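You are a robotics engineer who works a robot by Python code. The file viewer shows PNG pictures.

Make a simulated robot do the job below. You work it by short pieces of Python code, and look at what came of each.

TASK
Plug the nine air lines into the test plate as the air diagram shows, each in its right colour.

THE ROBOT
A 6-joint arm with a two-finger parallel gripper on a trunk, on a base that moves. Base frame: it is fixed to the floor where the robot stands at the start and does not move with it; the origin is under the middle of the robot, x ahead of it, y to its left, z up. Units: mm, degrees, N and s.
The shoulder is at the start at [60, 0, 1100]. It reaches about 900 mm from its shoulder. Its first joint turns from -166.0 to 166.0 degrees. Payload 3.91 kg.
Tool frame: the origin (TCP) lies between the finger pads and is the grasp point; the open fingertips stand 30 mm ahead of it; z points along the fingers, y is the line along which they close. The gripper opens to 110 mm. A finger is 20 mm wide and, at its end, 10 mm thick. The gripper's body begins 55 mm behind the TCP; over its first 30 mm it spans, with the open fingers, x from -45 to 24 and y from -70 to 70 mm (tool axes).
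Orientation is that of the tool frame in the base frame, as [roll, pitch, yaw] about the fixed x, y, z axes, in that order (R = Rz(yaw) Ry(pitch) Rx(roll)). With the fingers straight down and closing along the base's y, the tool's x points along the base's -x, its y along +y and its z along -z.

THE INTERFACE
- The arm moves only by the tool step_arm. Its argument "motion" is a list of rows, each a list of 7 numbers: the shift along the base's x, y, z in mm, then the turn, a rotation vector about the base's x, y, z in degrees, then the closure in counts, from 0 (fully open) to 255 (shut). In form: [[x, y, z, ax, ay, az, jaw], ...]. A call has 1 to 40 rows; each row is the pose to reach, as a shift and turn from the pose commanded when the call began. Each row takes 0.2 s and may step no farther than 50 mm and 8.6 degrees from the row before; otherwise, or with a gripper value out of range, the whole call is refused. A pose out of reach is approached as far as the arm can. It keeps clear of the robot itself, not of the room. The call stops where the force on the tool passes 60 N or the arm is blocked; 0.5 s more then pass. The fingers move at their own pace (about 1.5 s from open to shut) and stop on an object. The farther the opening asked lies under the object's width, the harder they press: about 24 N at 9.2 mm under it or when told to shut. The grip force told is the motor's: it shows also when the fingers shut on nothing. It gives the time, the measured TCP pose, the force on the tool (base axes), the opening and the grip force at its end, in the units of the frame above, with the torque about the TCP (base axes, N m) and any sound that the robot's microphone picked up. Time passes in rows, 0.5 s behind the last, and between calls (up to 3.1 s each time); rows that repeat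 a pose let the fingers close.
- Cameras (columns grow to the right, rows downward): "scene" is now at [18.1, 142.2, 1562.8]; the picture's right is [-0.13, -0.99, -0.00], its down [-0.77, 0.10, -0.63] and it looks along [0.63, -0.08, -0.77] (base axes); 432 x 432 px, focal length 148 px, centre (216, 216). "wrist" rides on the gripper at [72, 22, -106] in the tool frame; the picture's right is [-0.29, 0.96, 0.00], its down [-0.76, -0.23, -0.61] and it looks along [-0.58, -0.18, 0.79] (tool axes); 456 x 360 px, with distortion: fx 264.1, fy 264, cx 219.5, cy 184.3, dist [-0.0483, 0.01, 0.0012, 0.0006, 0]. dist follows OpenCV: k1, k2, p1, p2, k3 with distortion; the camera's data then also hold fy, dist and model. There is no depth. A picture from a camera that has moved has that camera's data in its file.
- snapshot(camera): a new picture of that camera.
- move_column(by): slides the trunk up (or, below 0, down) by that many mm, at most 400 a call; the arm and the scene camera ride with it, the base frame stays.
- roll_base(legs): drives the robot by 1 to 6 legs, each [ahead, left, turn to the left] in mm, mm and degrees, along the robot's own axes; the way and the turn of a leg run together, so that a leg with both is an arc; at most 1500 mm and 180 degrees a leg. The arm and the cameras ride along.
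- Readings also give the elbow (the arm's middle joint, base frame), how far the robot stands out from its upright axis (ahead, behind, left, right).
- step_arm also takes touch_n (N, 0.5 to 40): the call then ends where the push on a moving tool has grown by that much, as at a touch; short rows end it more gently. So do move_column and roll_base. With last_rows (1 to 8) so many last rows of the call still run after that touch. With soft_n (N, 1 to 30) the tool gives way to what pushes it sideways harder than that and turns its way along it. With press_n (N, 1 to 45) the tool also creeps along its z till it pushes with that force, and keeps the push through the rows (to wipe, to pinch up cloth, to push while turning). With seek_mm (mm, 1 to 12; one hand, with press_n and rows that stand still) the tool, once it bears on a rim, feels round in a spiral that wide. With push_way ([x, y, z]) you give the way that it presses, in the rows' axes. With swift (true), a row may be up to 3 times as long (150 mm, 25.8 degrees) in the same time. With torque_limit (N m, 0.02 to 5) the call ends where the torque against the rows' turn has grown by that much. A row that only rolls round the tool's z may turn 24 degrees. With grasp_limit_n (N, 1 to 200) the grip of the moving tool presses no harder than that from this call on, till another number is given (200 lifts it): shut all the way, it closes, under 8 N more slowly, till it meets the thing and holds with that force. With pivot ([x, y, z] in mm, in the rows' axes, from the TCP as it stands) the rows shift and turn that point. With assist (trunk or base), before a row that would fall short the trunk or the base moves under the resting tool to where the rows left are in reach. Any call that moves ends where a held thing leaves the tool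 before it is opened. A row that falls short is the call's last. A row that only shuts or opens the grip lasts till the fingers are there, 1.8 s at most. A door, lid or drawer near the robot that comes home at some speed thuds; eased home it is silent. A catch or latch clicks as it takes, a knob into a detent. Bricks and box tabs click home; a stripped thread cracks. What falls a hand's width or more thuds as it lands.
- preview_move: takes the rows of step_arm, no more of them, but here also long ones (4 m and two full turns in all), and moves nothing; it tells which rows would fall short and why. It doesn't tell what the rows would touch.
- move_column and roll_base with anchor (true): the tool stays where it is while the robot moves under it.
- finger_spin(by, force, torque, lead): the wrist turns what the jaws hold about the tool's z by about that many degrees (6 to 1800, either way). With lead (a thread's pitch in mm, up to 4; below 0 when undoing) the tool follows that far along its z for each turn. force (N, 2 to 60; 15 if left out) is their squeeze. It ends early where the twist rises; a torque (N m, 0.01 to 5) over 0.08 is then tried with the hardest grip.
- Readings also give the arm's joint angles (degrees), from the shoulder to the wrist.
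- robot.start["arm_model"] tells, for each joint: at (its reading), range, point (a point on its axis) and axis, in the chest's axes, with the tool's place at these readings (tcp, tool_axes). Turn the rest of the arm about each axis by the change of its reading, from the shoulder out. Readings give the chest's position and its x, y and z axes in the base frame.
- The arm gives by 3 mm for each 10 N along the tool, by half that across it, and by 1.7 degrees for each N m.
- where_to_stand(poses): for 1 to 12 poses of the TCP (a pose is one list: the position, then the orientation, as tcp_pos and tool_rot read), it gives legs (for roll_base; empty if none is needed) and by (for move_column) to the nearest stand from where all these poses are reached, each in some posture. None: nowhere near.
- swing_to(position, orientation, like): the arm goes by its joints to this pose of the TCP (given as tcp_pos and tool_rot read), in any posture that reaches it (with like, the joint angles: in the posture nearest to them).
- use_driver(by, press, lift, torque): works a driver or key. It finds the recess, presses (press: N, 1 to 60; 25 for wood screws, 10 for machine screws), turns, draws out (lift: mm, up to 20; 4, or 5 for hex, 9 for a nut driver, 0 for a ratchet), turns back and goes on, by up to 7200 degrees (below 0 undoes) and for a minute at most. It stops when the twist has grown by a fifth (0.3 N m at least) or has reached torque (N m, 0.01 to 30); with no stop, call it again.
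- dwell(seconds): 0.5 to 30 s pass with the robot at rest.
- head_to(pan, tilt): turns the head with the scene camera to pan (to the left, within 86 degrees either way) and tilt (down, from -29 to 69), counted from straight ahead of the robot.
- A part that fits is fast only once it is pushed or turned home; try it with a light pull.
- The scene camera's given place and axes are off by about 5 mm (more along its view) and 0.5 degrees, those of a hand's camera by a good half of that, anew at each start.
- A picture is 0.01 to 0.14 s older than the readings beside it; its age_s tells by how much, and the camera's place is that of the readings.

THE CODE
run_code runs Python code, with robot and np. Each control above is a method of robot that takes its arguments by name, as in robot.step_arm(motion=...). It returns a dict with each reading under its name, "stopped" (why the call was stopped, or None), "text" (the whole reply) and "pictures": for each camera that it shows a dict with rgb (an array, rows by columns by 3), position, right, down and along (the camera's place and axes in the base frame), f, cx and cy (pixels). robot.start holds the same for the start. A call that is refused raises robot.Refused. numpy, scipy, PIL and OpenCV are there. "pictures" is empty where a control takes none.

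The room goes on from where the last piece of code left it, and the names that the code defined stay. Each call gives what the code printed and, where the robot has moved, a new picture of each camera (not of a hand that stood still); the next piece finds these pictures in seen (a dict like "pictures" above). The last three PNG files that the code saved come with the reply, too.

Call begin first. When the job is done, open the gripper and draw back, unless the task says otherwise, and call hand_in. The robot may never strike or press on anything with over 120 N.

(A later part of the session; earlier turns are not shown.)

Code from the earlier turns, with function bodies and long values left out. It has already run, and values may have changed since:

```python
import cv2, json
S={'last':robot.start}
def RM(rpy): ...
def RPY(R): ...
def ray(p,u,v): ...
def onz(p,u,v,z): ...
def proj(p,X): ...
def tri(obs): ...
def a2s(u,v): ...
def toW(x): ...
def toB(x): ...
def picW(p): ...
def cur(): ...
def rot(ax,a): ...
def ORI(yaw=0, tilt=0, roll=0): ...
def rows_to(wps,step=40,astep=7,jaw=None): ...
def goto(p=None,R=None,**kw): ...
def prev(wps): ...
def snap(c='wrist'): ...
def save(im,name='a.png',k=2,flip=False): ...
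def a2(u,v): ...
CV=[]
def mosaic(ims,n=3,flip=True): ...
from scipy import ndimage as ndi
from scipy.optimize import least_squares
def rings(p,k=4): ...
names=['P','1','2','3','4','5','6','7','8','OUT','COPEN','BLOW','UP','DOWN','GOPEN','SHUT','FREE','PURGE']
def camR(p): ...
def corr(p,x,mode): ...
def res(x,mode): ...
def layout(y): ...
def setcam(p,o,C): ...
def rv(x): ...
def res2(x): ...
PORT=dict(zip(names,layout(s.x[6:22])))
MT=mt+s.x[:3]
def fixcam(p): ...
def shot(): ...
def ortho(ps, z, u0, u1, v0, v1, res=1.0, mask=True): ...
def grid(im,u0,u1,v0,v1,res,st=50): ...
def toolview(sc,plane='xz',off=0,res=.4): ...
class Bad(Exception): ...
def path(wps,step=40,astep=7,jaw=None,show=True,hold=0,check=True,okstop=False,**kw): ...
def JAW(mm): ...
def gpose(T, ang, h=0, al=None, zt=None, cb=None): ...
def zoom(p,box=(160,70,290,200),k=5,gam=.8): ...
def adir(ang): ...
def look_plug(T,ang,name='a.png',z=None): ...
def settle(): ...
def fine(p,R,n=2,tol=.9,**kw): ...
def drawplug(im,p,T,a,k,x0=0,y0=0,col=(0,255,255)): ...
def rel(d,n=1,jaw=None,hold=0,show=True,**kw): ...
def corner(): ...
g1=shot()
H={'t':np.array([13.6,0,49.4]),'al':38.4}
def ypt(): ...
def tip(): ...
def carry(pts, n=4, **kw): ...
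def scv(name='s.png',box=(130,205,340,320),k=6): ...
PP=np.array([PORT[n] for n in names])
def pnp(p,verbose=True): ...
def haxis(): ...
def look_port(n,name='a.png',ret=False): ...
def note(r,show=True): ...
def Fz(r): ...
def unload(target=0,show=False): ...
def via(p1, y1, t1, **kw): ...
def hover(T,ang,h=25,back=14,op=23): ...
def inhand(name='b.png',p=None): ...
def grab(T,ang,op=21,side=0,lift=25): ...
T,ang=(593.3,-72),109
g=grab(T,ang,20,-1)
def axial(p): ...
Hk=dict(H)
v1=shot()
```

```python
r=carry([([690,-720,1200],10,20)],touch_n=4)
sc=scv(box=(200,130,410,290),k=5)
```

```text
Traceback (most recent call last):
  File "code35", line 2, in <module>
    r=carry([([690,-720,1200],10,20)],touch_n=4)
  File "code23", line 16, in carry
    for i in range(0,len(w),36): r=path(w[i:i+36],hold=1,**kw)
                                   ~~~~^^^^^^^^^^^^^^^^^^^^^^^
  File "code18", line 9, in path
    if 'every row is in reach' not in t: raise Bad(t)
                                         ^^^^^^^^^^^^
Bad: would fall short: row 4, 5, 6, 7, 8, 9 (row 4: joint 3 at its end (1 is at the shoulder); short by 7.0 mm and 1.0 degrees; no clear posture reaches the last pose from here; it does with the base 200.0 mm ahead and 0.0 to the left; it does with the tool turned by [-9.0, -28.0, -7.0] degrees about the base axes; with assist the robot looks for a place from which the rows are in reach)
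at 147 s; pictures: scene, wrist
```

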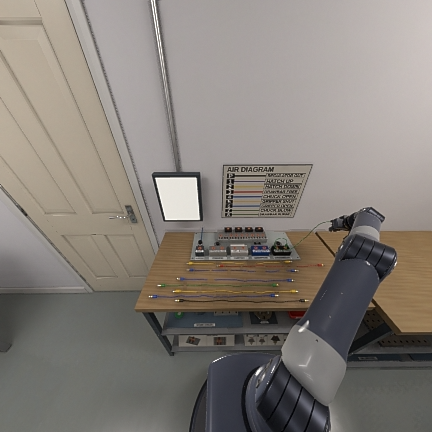

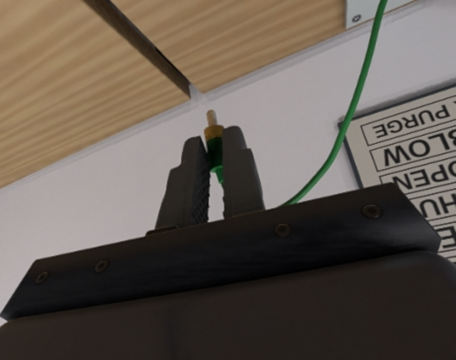

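```python
r=carry([([740,-740,1210],-30,45)],touch_n=4)
sc=scv(box=(200,130,410,290),k=5)
```

```text
t 154.9   p [ 718.47 -727.5  1257.2 ] ypt [-29.6  44.9  -0.4] F [ 0.03  0.51 -0.2 ] open 11.7 g 24.2
at 155 s; pictures: scene, wrist, s.png
```

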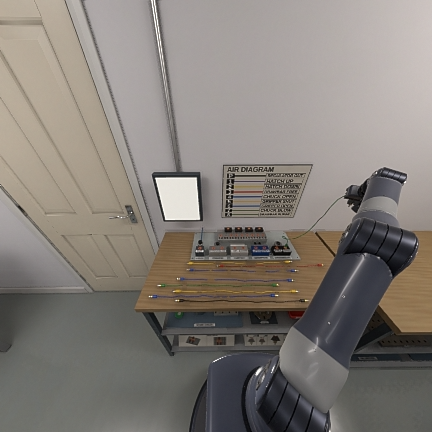

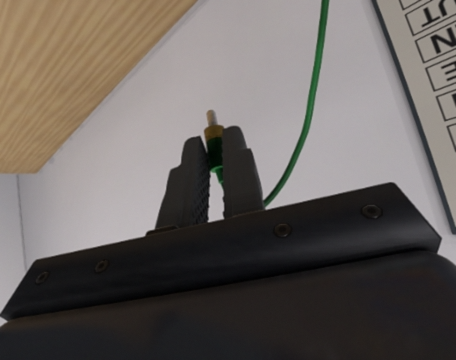

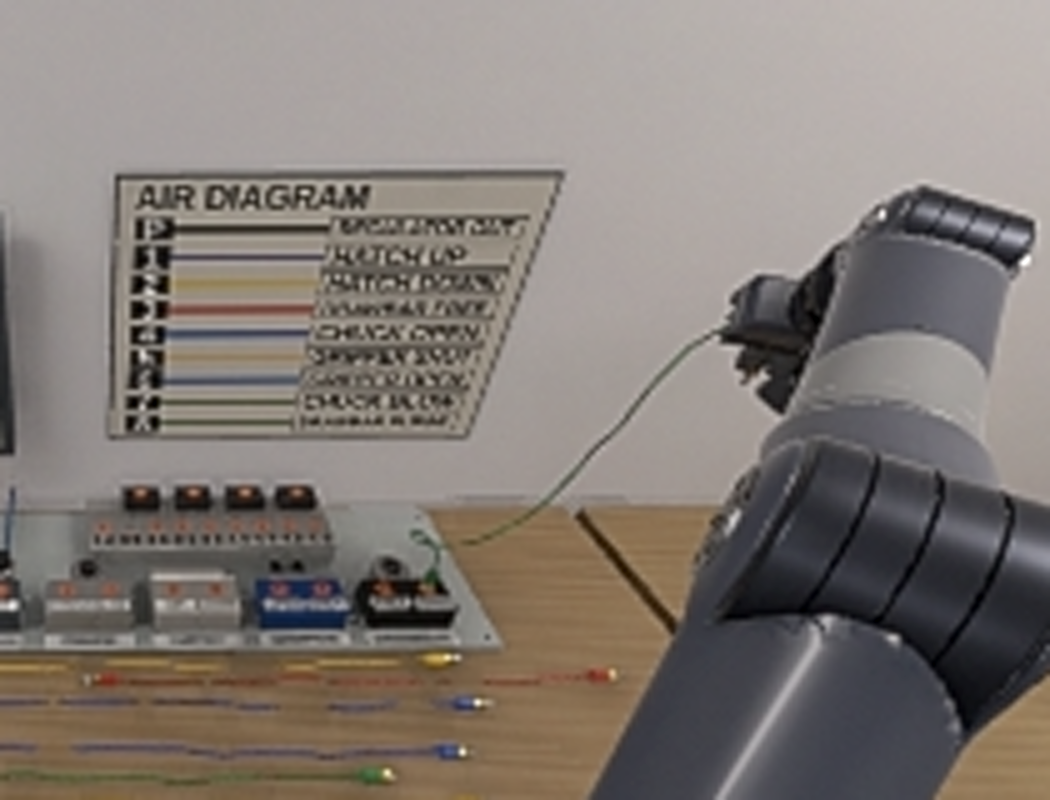

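```python
r=carry([([790,-720,1060],-20,38),([850,-580,980],-10,38)])
sc=scv('a.png',box=(200,190,360,290),k=5)
n='8'
r=carry([([872,-480,955],0,38),(PORT[n]+[0,0,35],0,38)])
sc=scv(box=(200,190,360,290),k=5)
```

```text
t 158.4   p [ 831.99 -576.88 1028.9 ] ypt [-10.3  38.    0.1] F [-0.01 -1.24 -1.  ] open 11.7 g 23.8
t 160.4   p [ 857.58 -419.42  986.6 ] ypt [-0.1 37.8  0.2] F [ 0.61 -0.05  0.5 ] open 11.7 g 23.7
at 160 s; pictures: scene, wrist, a.png, s.png
```

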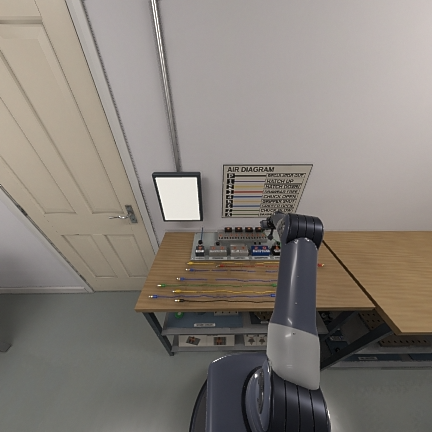

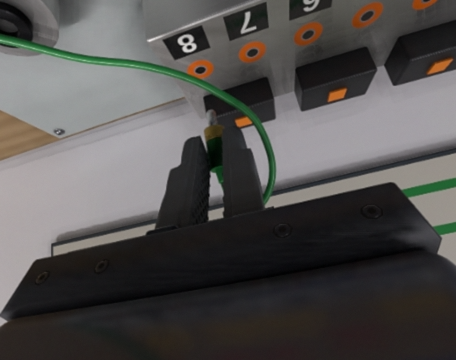

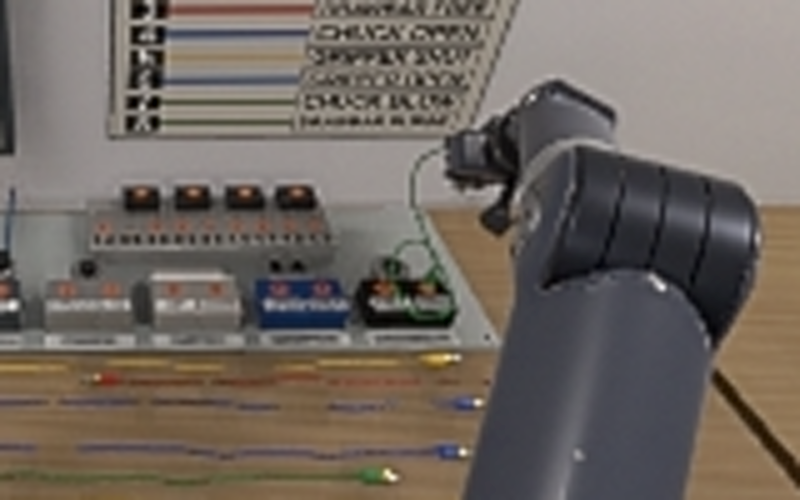

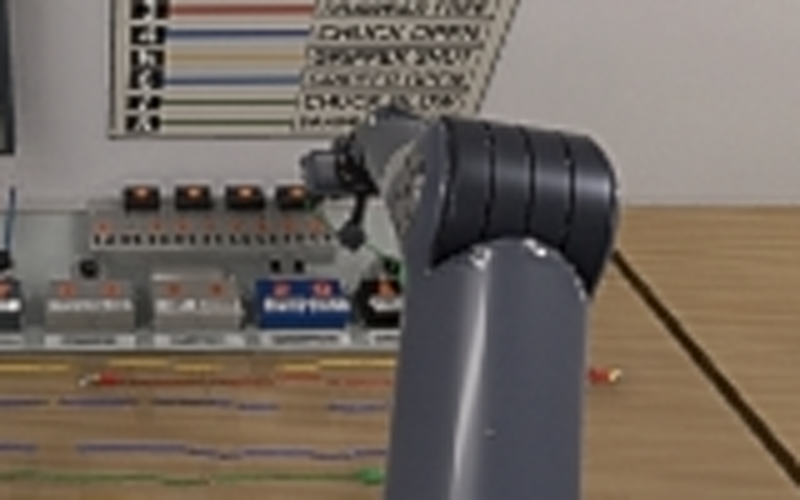

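```python
r=carry([([872,-480,970],0,38),([850,-580,1000],-10,38),([790,-700,1060],-15,38),([700,-600,1130],0,38),([680,-400,1120],0,38),([720,-220,1060],0,38)])
sc=scv('a.png',box=(190,190,350,290),k=5)
r=carry([([830,-200,1010],0,38)])
sc=scv(box=(190,190,350,290),k=5)
```

```text
t 168.4   p [ 691.06 -264.18 1123.3 ] ypt [ 0.4 38.2 -0.1] F [ 0.75  0.53 -0.8 ] open 11.7 g 24.1
t 169.6   p [ 700.3  -221.44 1106.8 ] ypt [-0.5 38.1  0.3] F [-0.56 -0.17 -0.7 ] open 11.7 g 24.1
t 171.1   p [ 809.67 -199.26 1058.2 ] ypt [ 0.5 37.8 -0.6] F [-0.29 -0.34 -0.3 ] open 11.7 g 23.9
at 171 s; pictures: scene, wrist, a.png, s.png
```

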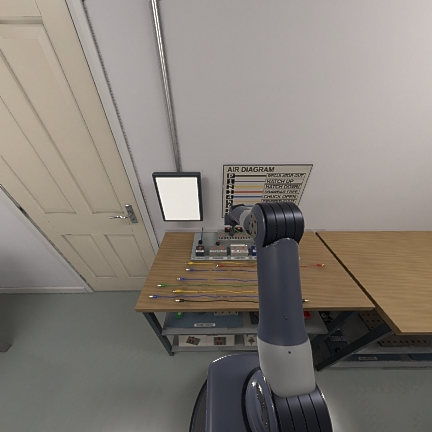

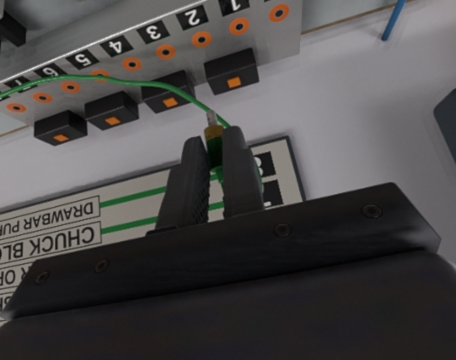

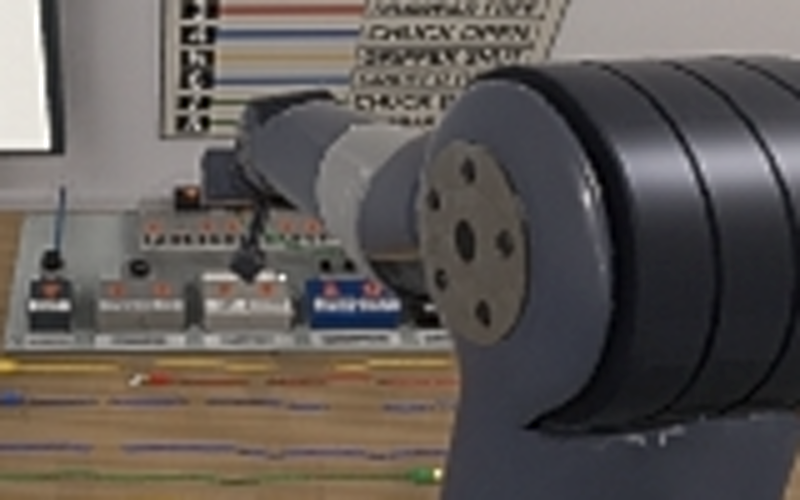

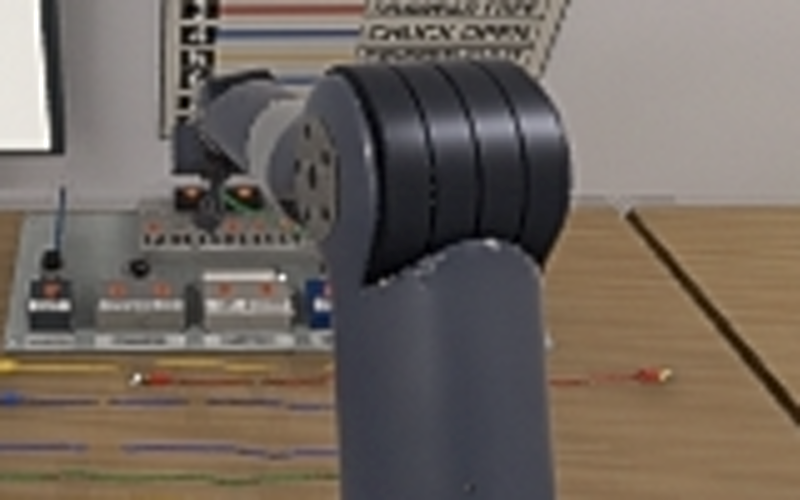

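```python
r=carry([([830,-160,1010],-50,38)])
v1=shot()
r=carry([([860,-330,990],-50,38),(PORT[n]+[0,0,35],-45,38)])
v2=shot()
sc=scv(box=(190,190,350,290),k=5)
save(mosaic([v1,v2],2),'a.png',1.3)
```

```text
t 173.2   p [ 817.99 -145.55 1057.2 ] ypt [-50.3  38.    0.4] F [0.53 0.07 0.1 ] open 11.7 g 23.6
t 176.8   p [ 864.69 -402.45  986.2 ] ypt [-45.   38.2  -0.4] F [ 0.14 -0.24 -0.1 ] open 11.7 g 23.7
at 177 s; pictures: scene, wrist, s.png, a.png
```

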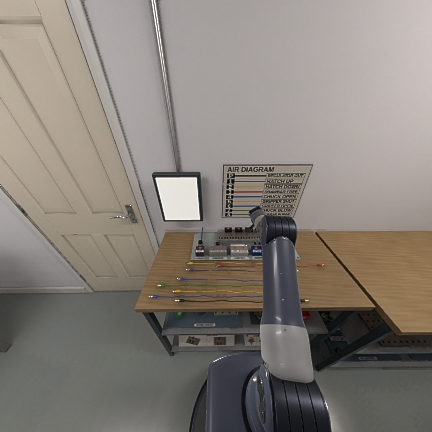

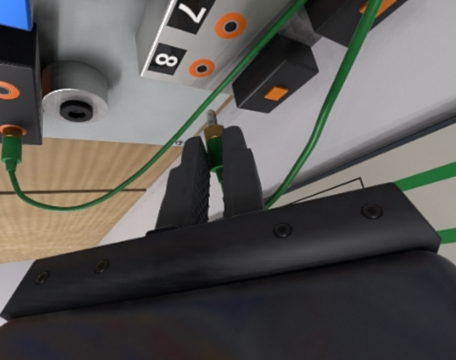

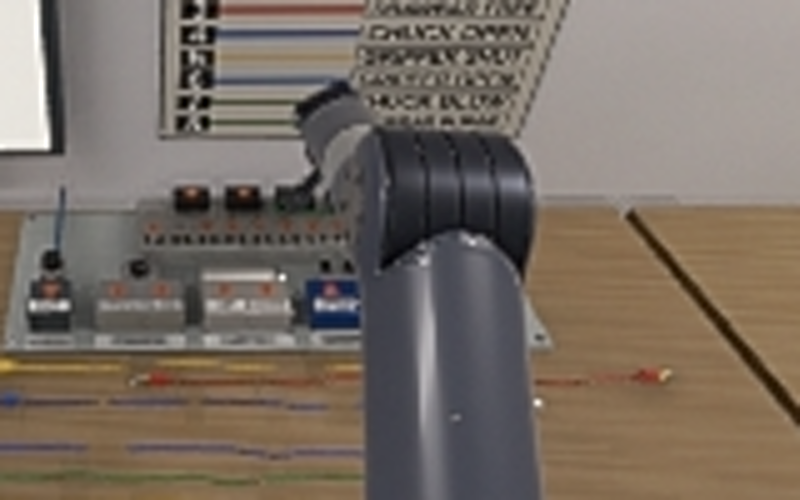

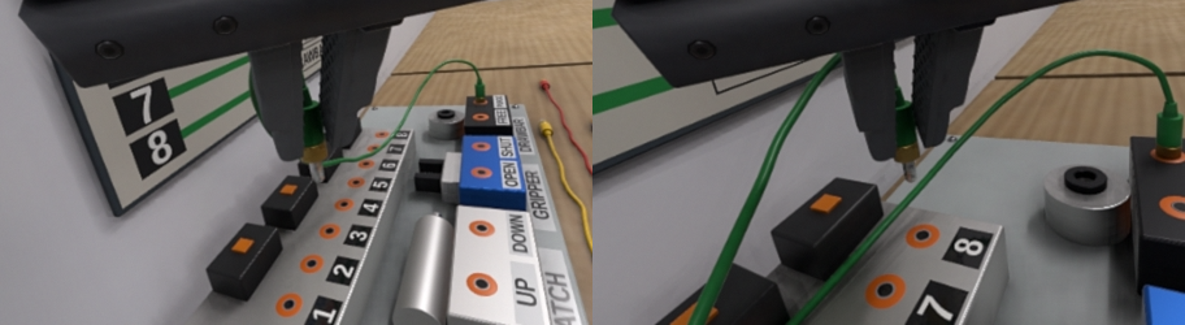

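```python
r=carry([([860,-430,1100],-50,45),([865,-560,1150],-60,50),([870,-720,1080],-70,50)])
v1=shot(); sc=scv('a.png',box=(200,170,370,280),k=5)
r=carry([([880,-680,950],-70,40)])
v2=shot(); sc=scv('b.png',box=(200,170,370,280),k=5)
r=carry([([885,-520,945],-55,38),(PORT[n]+[0,0,35],-45,38)])
v3=shot()
save(mosaic([v1,v2,v3],3),'c.png',1)
```

```text
Traceback (most recent call last):
  File "code40", line 2, in <module>
    r=carry([([860,-430,1100],-50,45),([865,-560,1150],-60,50),([870,-720,1080],-70,50)])
  File "code23", line 16, in carry
    for i in range(0,len(w),36): r=path(w[i:i+36],hold=1,**kw)
                                   ~~~~^^^^^^^^^^^^^^^^^^^^^^^
  File "code18", line 9, in path
    if 'every row is in reach' not in t: raise Bad(t)
                                         ^^^^^^^^^^^^
Bad: would fall short: row 18, 19, 20, 21 (row 18: joint 3 at its end (1 is at the shoulder); short by 12.0 mm and 1.0 degrees; no clear posture reaches the last pose from here; it does with the base 100.0 mm ahead and 0.0 to the left; it does with the tool turned by [-10.0, -23.0, 16.0] degrees about the base axes; with assist the robot looks for a place from which the rows are in reach)
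at 177 s; pictures: scene, wrist
```

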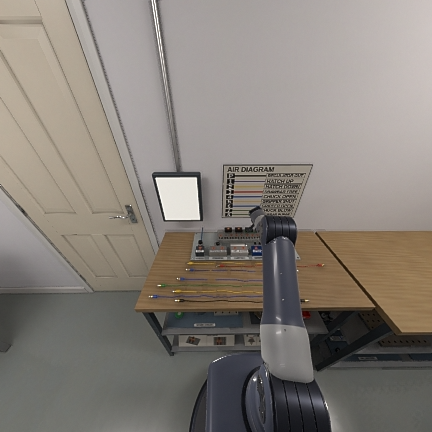

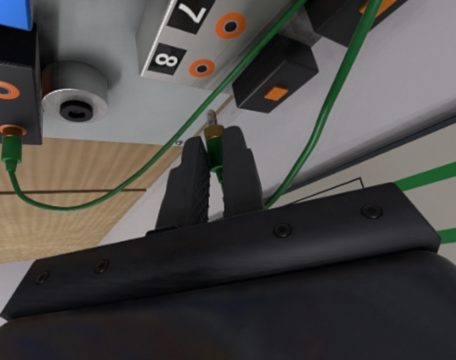

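```python
r=carry([([860,-430,1100],-45,55),([865,-560,1150],-45,62),([860,-720,1080],-50,62)])
v1=shot(); sc=scv('a.png',box=(200,170,370,280),k=5)
r=carry([([875,-680,950],-50,50)])
v2=shot(); sc=scv('b.png',box=(200,170,370,280),k=5)
r=carry([([885,-520,945],-50,38),(PORT[n]+[0,0,35],-45,38)])
v3=shot()
save(mosaic([v1,v2,v3],3),'c.png',1)
```

```text
t 181.7   p [ 836.99 -696.52 1117.6 ] ypt [-49.7  62.    0.2] F [ 0.38 -0.92  0.2 ] open 11.7 g 24.4
t 183.5   p [ 856.74 -653.05  990.6 ] ypt [-50.2  50.1   0.2] F [-0.27  0.17  0.3 ] open 11.7 g 24.4
t 187.1   p [ 865.2  -407.32  988.6 ] ypt [-44.9  37.9  -0.2] F [0.97 0.17 0.  ] open 11.7 g 24.3
at 187 s; pictures: scene, wrist, a.png, b.png, c.png
```

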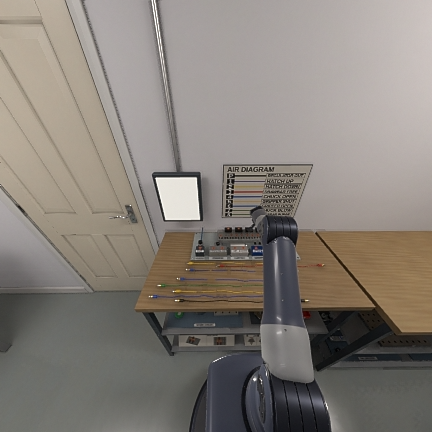

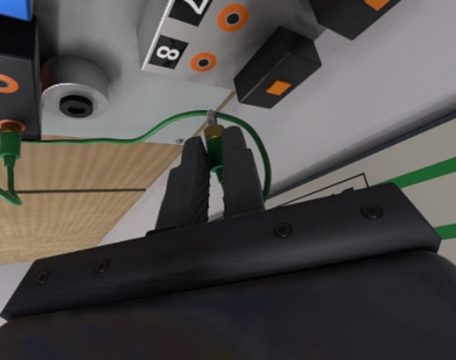

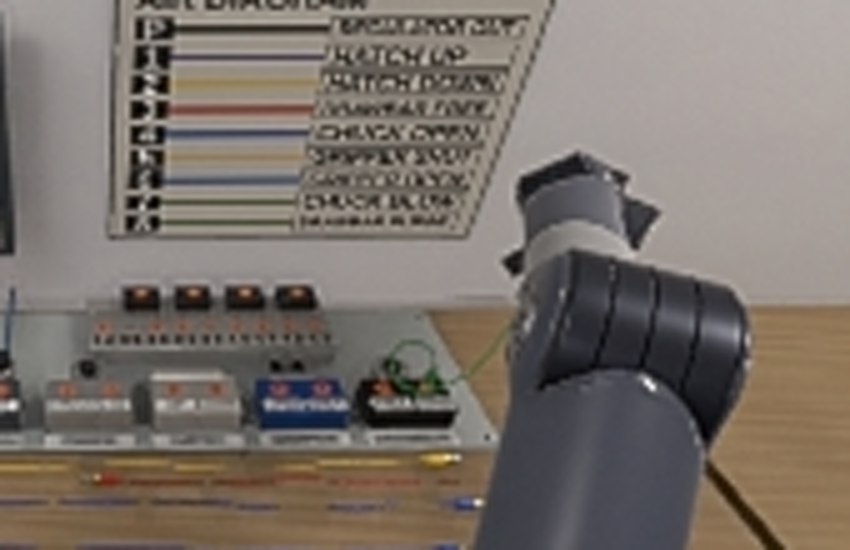

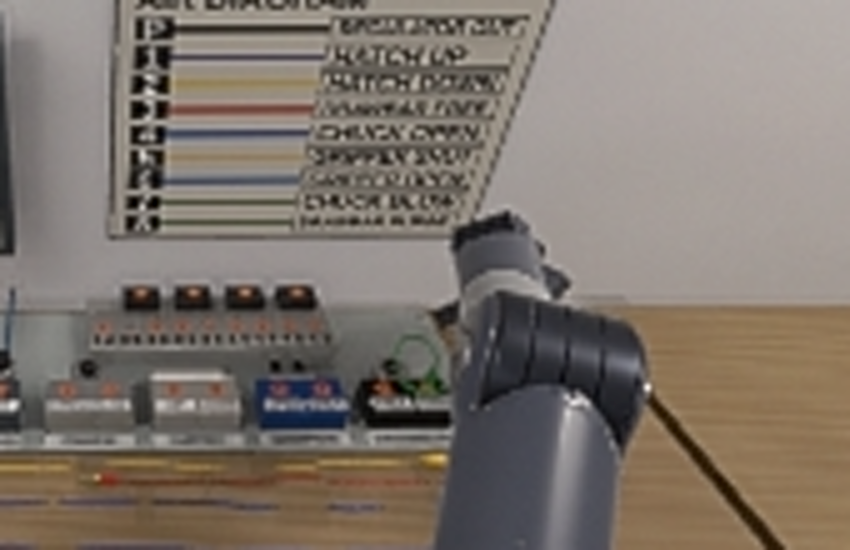

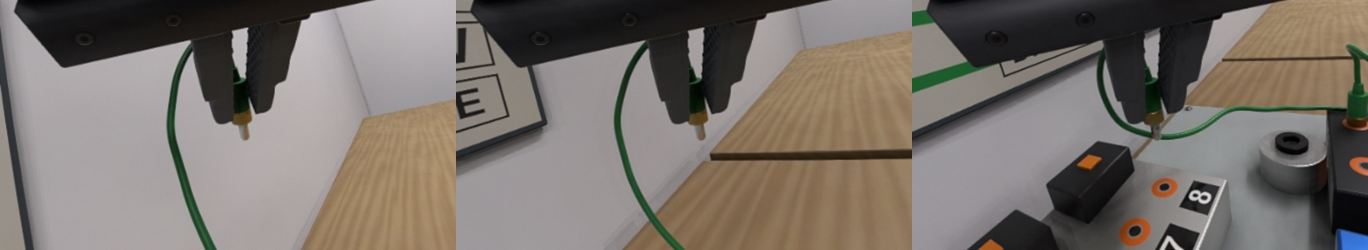

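```python
def align(n,yaw,h=3,name='a.png',start=9):
    R=ORI(yaw,H['al']); fine(PORT[n]+[0,0,start]-R@H['t'],R,n=1)
    for i in range(4):
        e=look_port(n,name)
        if i>0 and np.hypot(*e[:2])<.5 and abs(e[2]-h)<1.5: break
        rel([-e[0],-e[1],h-e[2]],2,hold=2,show=False)
    return e
e=align('8',-45)
```

```text
t 187.7   p [ 865.3  -407.35  961.8 ] ypt [-44.9  37.9  -0.2] F [-0.29  0.07  0.2 ] open 11.7 g 24.4
pnp ['8'] [-0.31 -0.18 -0.04 -0.    0.01 -0.02] res 0.1
tip-port [-0.82 -2.32  9.47] axis [-0.  0. -1.]
no rings
tip-port [-1.37  1.75  3.4 ] axis [-0.  0. -1.]
no rings
tip-port [ 0.94 -0.25  1.86] axis [-0.  0. -1.]
no rings
tip-port [0.4  0.39 3.48] axis [-0.  0. -1.]
at 191 s; pictures: scene, wrist, a.png
```

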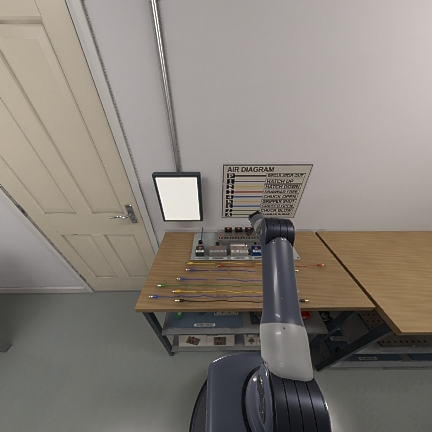

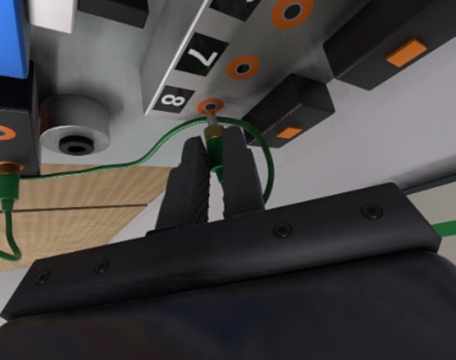

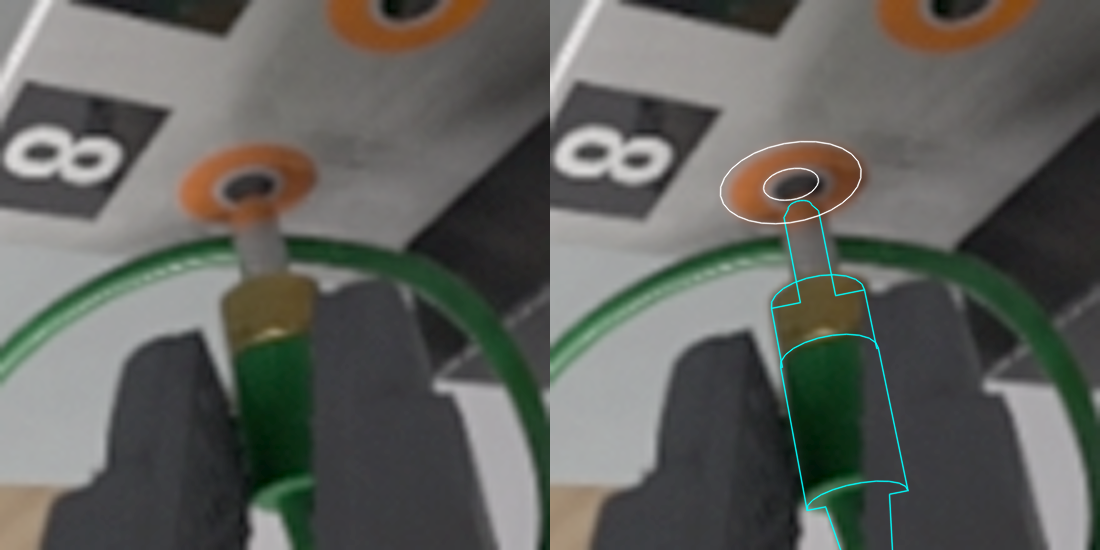

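```python
def orange(rgb):
    im=rgb.astype(np.float32); R,G,B=im[...,0],im[...,1],im[...,2]
    o=(R-B)/(R+G+B+20); h=(G-B)/np.maximum(R-B,1)
    return np.ascontiguousarray((o*np.clip((.68-h)/.15,0,1)*np.clip((h+.05)/.15,0,1)).astype(np.float32)),np.ascontiguousarray(R-B)
def ring_edges(p,ids=None):
    O,D=orange(p['rgb']); out=[]
    th=np.linspace(0,2*np.pi,48,endpoint=False); rr=np.arange(4.5,14,.1)
    for i in (range(18) if ids is None else ids):
        dv=PP[i]-p['position']
        if dv@p['along']<.55*np.linalg.norm(dv) or np.linalg.norm(dv)>330: continue
        X=PP[i]+(rr[None,:,None]*np.c_[np.cos(th),np.sin(th),0*th][:,None,:]); uv=proj(p,X.reshape(-1,3)).reshape(len(th),len(rr),2).astype(np.float32)
        o=cv2.remap(O,uv[...,0],uv[...,1],cv2.INTER_LINEAR); d=cv2.remap(D,uv[...,0],uv[...,1],cv2.INTER_LINEAR); pts=[]
        for j in range(len(th)):
            if uv[j].min()<1 or uv[j,:,0].max()>454 or uv[j,:,1].max()>300: continue
            k=np.argmax(np.where(rr<9.5,d[j]*(o[j]>.17),-1))
            if o[j,k]<.17: continue
            lo=d[j,k:].min()
            if lo>.35*d[j,k]: continue
            lv=(d[j,k]+max(lo,-10))/2; m=k+np.argmax(d[j,k:]<lv)
            if m==k: continue
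            f=(d[j,m-1]-lv)/(d[j,m-1]-d[j,m]); pts.append(uv[j,m-1]*(1-f)+uv[j,m]*f)
        if len(pts)>=16: out.append((i,np.array(pts,float)))
    return out
def backz(p,uv,z):
    K=np.array([[p['f'],0,p['cx']],[0,p['fy'],p['cy']],[0,0,1.]]); xy=cv2.undistortPoints(uv.reshape(-1,1,2),K,np.array(p['dist']))[:,0]
    d=p['along']+xy[:,:1]*p['right']+xy[:,1:]*p['down']; return p['position']+d*((z-p['position'][2])/d[:,2:])
rad={0:[],1:[]}
for p in CV:
    q=pnp(fixcam(p),False)
    for i,pts in ring_edges(q): rad[int(i>8)].append(np.median(np.linalg.norm(backz(q,pts,PP[i][2])-PP[i],axis=1)))
RO=[np.median(rad[0]),np.median(rad[1])]; print(RO,np.std(rad[0]),np.std(rad[1]))
pnp_old=pnp
def pnp(p,verbose=True):
    C=camR(p); x=np.zeros(6)
    def mk(x):
        q=setcam(p,p['position']+x[:3],rv(x[3:])@C); q['tR']=rv(x[3:])@p['tR']; q['tp']=q['position']-q['tR']@MT; return q
    for it in range(2):
        E=ring_edges(mk(x))
        if not E:
            if verbose: print('no rings')
            return p
        def f(x):
            q=mk(x); o=[x[:3]/.6,x[3:]/.08]
            for i,pts in E:
                Y=backz(q,pts,PP[i][2])-PP[i]; Y=Y/np.linalg.norm(Y,axis=1)[:,None]
                e=proj(q,PP[i]+Y*RO[int(i>8)]); t=proj(q,PP[i]+Y*RO[int(i>8)]+np.cross([0,0,.1],Y))-e; t/=np.linalg.norm(t,axis=1)[:,None]
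                o.append(((pts-e)[:,0]*t[:,1]-(pts-e)[:,1]*t[:,0])/.5)
            return np.concatenate(o)
        def loss(z):
            r=np.vstack([np.log1p(z),1/(1+z),-1/(1+z)**2]); r[:,:6]=np.vstack([z[:6],np.ones(6),np.zeros(6)]); return r
        s=least_squares(f,x,loss=loss,f_scale=1.); x=s.x
    if verbose: print('pnp',[(names[i],len(a)) for i,a in E],x[:3],'med res',np.median(np.abs(s.fun[6:])*.5).round(2),end=' ')
    return mk(x)
e=look_port('8')
```

```text
[np.float64(9.029292220139602), np.float64(8.807080586832129)] 0.13676980921079887 0.2927663408165611
pnp [('6', 29), ('7', 48), ('8', 48), ('FREE', 17), ('PURGE', 23)] [-0.73 -0.12 -0.42] med res 0.26 tip-port [-0.59 -0.66  3.3 ] axis [-0.  0. -1.]
at 191 s; pictures: a.png
```

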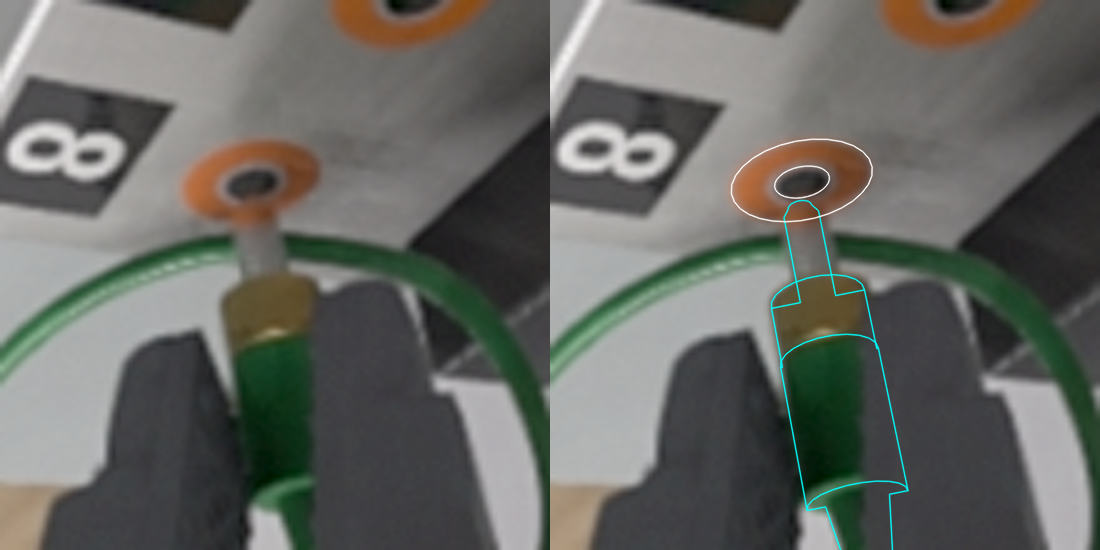

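```python
def align(n,yaw,h=3,name='a.png',start=9,first=True):
    if first:
        R=ORI(yaw,H['al']); goto(PORT[n]+[0,0,start]-R@H['t'],R,hold=3,step=15,show=False)
    for i in range(4):
        settle(); e=look_port(n,name)
        if np.hypot(*e[:2])<.5 and abs(e[2]-h)<1.5: break
        if i<3: rel([-e[0],-e[1],h-e[2]],3,hold=2,show=False)
    return e
def push(n_,name='b.png'):
    global n; n=n_
    z0=tip()[2]; e0=look_port(n,None); dep=lambda: -(e0[2]+tip()[2]-z0)
    r=rel([0,0,-(e0[2]+8)],11,touch_n=4,show=False); print('entered',round(dep(),1),toW(r['contact_force']))
    if dep()<3.5:
        look_port(n,name); raise Bad('not in the hole')
    snapd=False; log=[]
    for i in range(16):
        r=rel([0,0,-2],2,touch_n=15,hold=1,show=False); snapd|='snap' in r['text']; log.append((round(float(dep()),1),Fz(r)))
        if Fz(r)>21 or (snapd and Fz(r)>13) or np.hypot(*r['contact_force'][:2])>12: break
    print(log); e=look_port(n,name)
    if not snapd or e[2]>-11.3: raise Bad('no snap or not deep')
    unload(-3.5); print('pull',Fz(S['last']),'depth',round(dep(),1))
    if dep()<11: raise Bad('came out')
    rel([0,0,-1.5],1,hold=1,show=False)
DONE=['PURGE']
def release(back=60,op=22):
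    rel([0,0,0],1,jaw=JAW(op),hold=1,show=False); DONE.append(n)
    return rel(-cur()[1][:,2]*back,4,touch_n=5)
e=align('8',-45,first=False)
push('8')
release()
```

```text
pnp [('6', 29), ('7', 48), ('8', 48), ('FREE', 17), ('PURGE', 23)] [-0.75 -0.09 -0.42] med res 0.26 tip-port [-0.59 -0.63  3.3 ] axis [-0.  0. -1.]
pnp [('6', 30), ('7', 48), ('8', 48), ('FREE', 18), ('PURGE', 24)] [-0.16  0.29 -0.03] med res 0.25 tip-port [-0.69  0.64  3.51] axis [-0.  0. -1.]
pnp [('6', 30), ('7', 48), ('8', 48), ('PURGE', 23)] [-0.04 -0.18  0.14] med res 0.29 tip-port [ 0.32 -0.18  2.54] axis [-0.  0. -1.]
pnp [('6', 30), ('7', 48), ('8', 48), ('PURGE', 23)] [-0.03 -0.16  0.16] med res 0.29 tip-port [ 0.32 -0.16  2.55] axis [-0.  0. -1.]
entered 0.7 [-0.92  0.03 -0.3 ]
pnp [('6', 34), ('7', 48), ('8', 48), ('PURGE', 23)] [ 0.04  0.37 -0.14] med res 0.24 tip-port [-0.27 -0.15 -1.35] axis [-0.  0. -1.]
Traceback (most recent call last):
  File "code44", line 30, in <module>
    push('8')
    ~~~~^^^^^
  File "code44", line 15, in push
    look_port(n,name); raise Bad('not in the hole')
                       ^^^^^^^^^^^^^^^^^^^^^^^^^^^^
Bad: not in the hole
at 196 s; pictures: scene, wrist, a.png, b.png
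```

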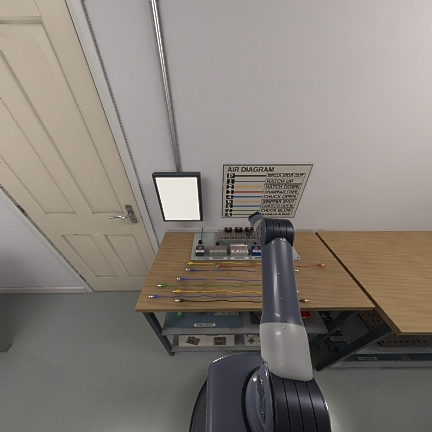

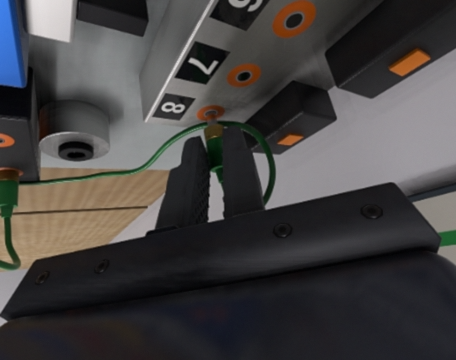

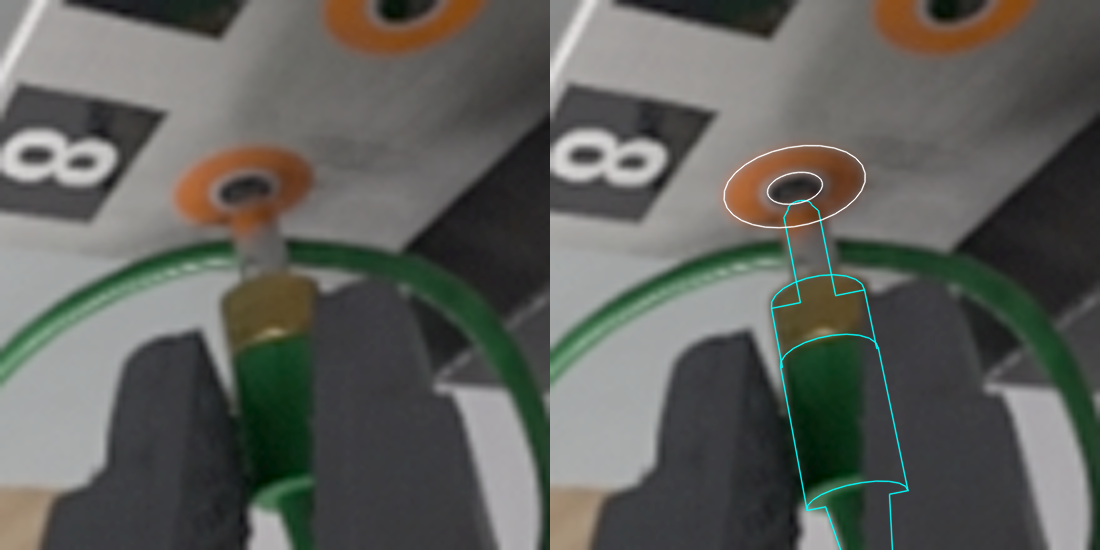

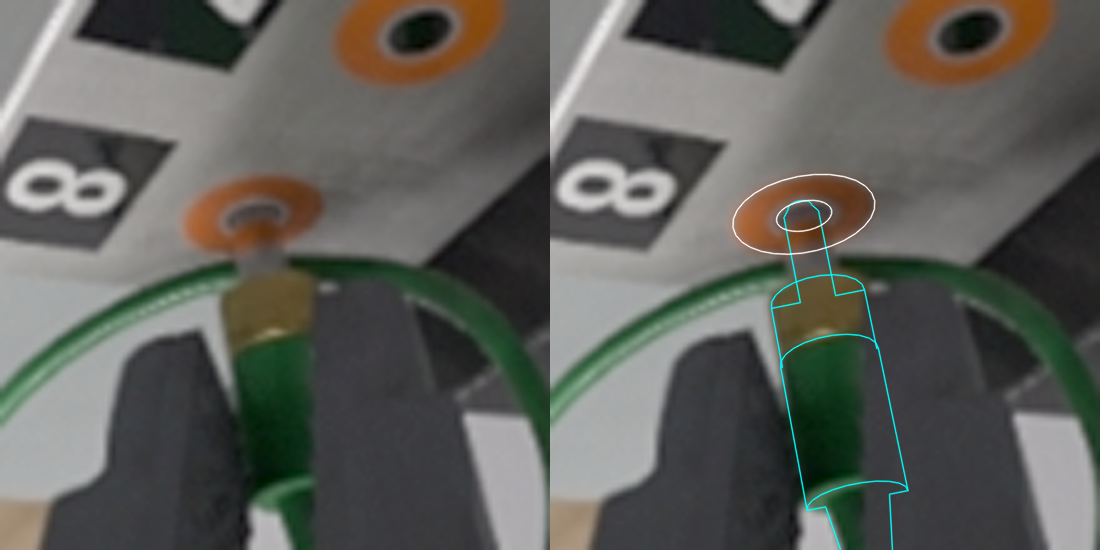

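```python
print(S['last']['stopped'])
for i in range(6):
    r=rel([0,0,-1.5],2,hold=2,touch_n=8,show=False); print((tip()-PORT[n]).round(1),toW(r['mean force']) if 'mean force' in r else toW(r['contact_force']),r['stopped'])
    if Fz(r)>5: break
e=look_port(n,'b.png')
```

```text
stopped in row 5: the force on the tool changed by as much as was asked; the commanded pose now lies on the row's line, as far along as the tool got
[-0.5  0.1 -1. ] [-0.49  1.19  0.98] None
[-0.5 -0.3 -2.5] [-1.57  0.11  2.69] None
[-0.4 -0.4 -2.7] [-1.66  0.65  3.56] None
[ 1.2 -0.2 -5.5] [-3.3   0.42  4.87] None
[-0.7  0.2 -6.5] [-1.26 -0.79  4.61] None
pnp [('6', 41), ('7', 48), ('8', 40), ('PURGE', 22)] [-0.17  0.17  0.51] med res 0.24 tip-port [-0.38  0.05 -6.09] axis [ 0. -0. -1.]
at 201 s; pictures: scene, wrist, b.png
```

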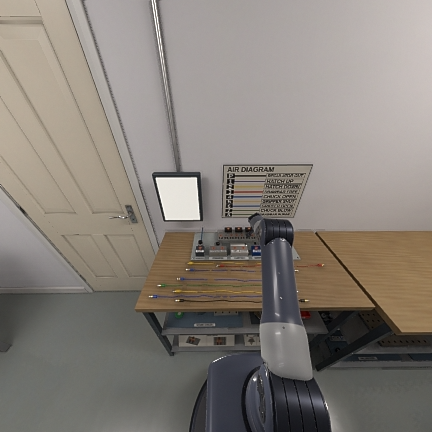

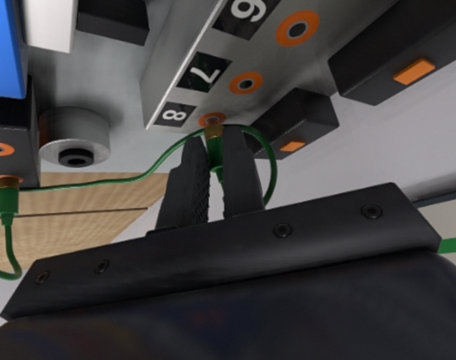

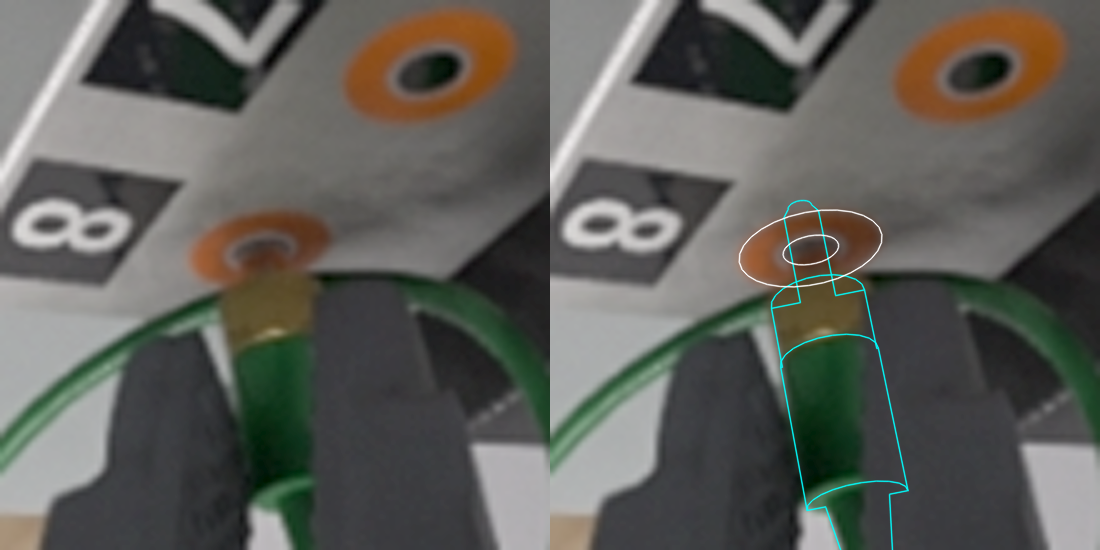

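```python
def push(n_,name='b.png'):
    global n; n=n_
    z0=tip()[2]; e0=look_port(n,None); dep=lambda: -(e0[2]+tip()[2]-z0)
    snapd=False; log=[]
    for i in range(26):
        r=rel([0,0,-1.7],2,touch_n=12,hold=1,show=False); snapd|='snap' in r['text']; log.append((round(float(dep()),1),Fz(r)))
        if 'heard' in r['text'] and 'snap' not in r['text']: print(r['text'])
        if Fz(r)>21 or (snapd and Fz(r)>13) or np.hypot(*r['contact_force'][:2])>12 or (dep()<3 and Fz(r)>7): break
    print(log,toW(r['contact_force'])); e=look_port(n,name)
    if not snapd or e[2]>-11.3: raise Bad('no snap or not deep')
    unload(-3.5); print('pull',Fz(S['last']),'depth',round(dep(),1))
    if dep()<11: raise Bad('came out')
    rel([0,0,-1.5],1,hold=1,show=False)
push('8')
release()
r=via([720,-380,1100],0,10,jaw=0,touch_n=None) if False else via([720,-380,1100],0,10)
r=via([700,-440,1080],10,10,jaw=0)
v1=shot(); save(v1['rgb'][:250],'a.png',2.2,True)
```

```text
pnp [('6', 41), ('7', 48), ('8', 40), ('PURGE', 22)] [-0.17  0.17  0.51] med res 0.23 tip-port [-0.39  0.04 -6.09] axis [ 0. -0. -1.]
[(6.5, 5.6), (7.2, 9.0), (7.3, 11.2), (7.6, 12.6), (9.0, 13.6), (9.3, 15.4), (9.3, 17.7), (10.2, 19.5), (10.6, 20.4), (10.6, 23.3)] [-7.25  1.12 23.3 ]
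pnp [('6', 48), ('7', 48), ('8', 36), ('PURGE', 22)] [-0.88 -0.65  0.02] med res 0.26 tip-port [ -0.    -0.1  -10.07] axis [ 0.02 -0.01 -1.  ]
Traceback (most recent call last):
  File "code46", line 15, in <module>
    push('8')
    ~~~~^^^^^
  File "code46", line 11, in push
    if not snapd or e[2]>-11.3: raise Bad('no snap or not deep')
                                ^^^^^^^^^^^^^^^^^^^^^^^^^^^^^^^^
Bad: no snap or not deep
at 210 s; pictures: scene, wrist, b.png
```

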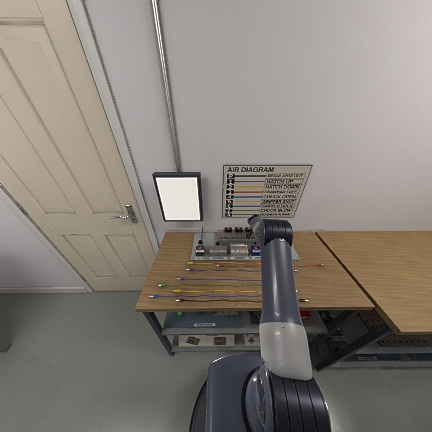

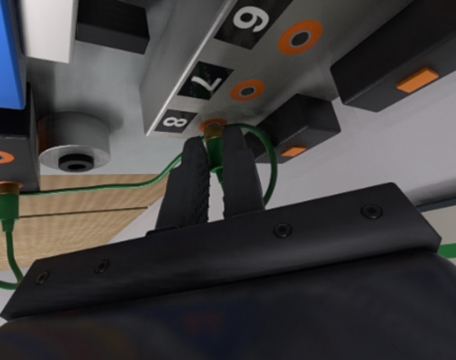

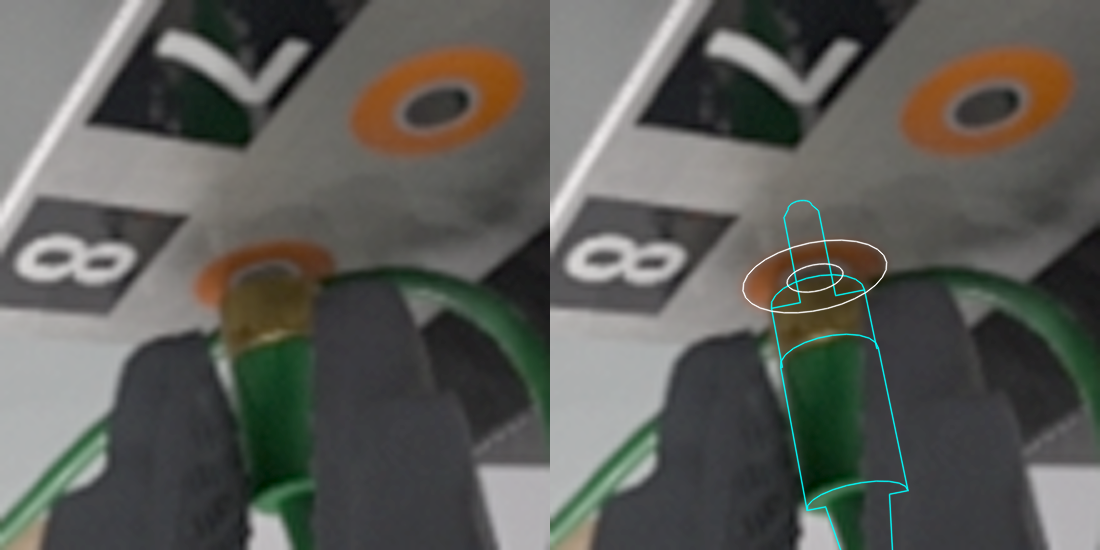

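```python
for i in range(14):
    r=rel([0,0,3],2,hold=1,show=False,touch_n=None) if False else rel([0,0,3],2,hold=1,show=False)
    print((tip()-PORT[n]).round(1),toW(r['contact_force']))
    if tip()[2]-PORT[n][2]>3 or Fz(r)<-15: break
settle(); e=look_port(n,'b.png')
```

```text
[  0.8   0.8 -11. ] [-7.1   1.29 18.7 ]
[  0.7   0.8 -10.1] [-4.   -0.32 16.1 ]
[  0.7   0.8 -10.3] [-2.67  0.47 10.5 ]
[  0.7   0.7 -10.3] [-1.05 -0.87  6.1 ]
[-0.1 -1.7 -9.2] [-1.99 -0.11  2.  ]
[ 0.1  0.7 -8.5] [-1.75  0.03 -3.5 ]
[ 0.7  0.4 -5.2] [-2.64  1.39 -3.3 ]
[ 1.6 -0.4 -2.2] [-1.24  0.01  0.4 ]
[-0.1  0.1  0.8] [0.73 0.43 1.1 ]
[-1.4  0.2  3.5] [ 0.21 -0.78  0.  ]
pnp [('6', 29), ('7', 48), ('8', 48), ('FREE', 17), ('PURGE', 22)] [ 0.18 -0.64  0.21] med res 0.25 tip-port [-0.7  -0.19  3.79] axis [ 0.  0. -1.]
at 218 s; pictures: scene, wrist, b.png
```

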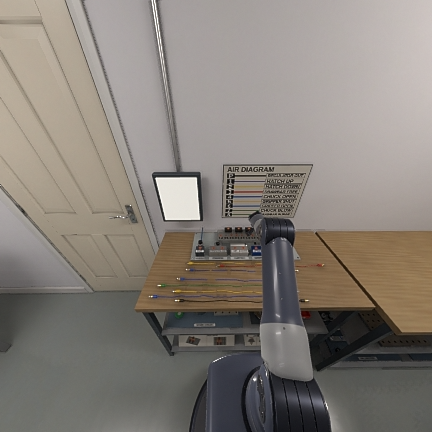

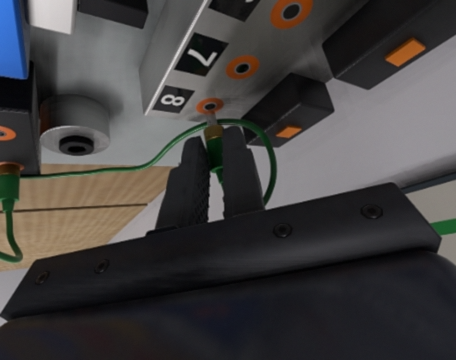

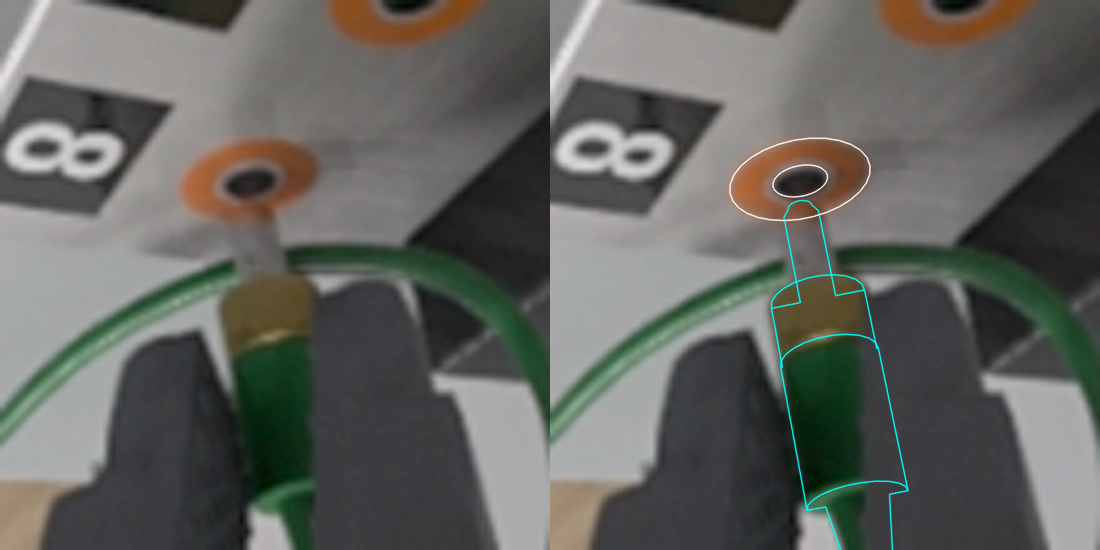

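```python
r=carry([(PORT[n]+[0,0,4],-65,38),(PORT[n]+[0,-35,3],-65,38),(PORT[n]+[0,0,4],-65,38)],step=10,touch_n=5)
e=align('8',-65,first=False)
```

```text
t 222.1   p [ 872.89 -402.27  955.5 ] ypt [-65.1  37.7  -0. ] F [ 0.8  -0.93  0.6 ] open 11.8 g 24.1
pnp [('6', 16), ('7', 48), ('8', 47), ('FREE', 48), ('PURGE', 39)] [-0.08 -0.07  0.26] med res 0.38 tip-port [ 1.26 -1.15  3.24] axis [-0.    0.01 -1.  ]
pnp [('6', 22), ('7', 48), ('8', 48), ('FREE', 48), ('PURGE', 39)] [-0.57  0.05  0.33] med res 0.36 tip-port [0.41 0.55 3.25] axis [-0.  0. -1.]
pnp [('6', 21), ('7', 48), ('8', 48), ('FREE', 48), ('PURGE', 39)] [-0.49  0.44  0.14] med res 0.37 tip-port [-0.64  0.22  3.48] axis [-0.  0. -1.]
pnp [('6', 20), ('7', 48), ('8', 48), ('FREE', 48), ('PURGE', 39)] [-0.03 -0.07  0.09] med res 0.36 tip-port [ 0.39 -0.27  3.32] axis [-0.  0. -1.]
at 227 s; pictures: scene, wrist, a.png
```

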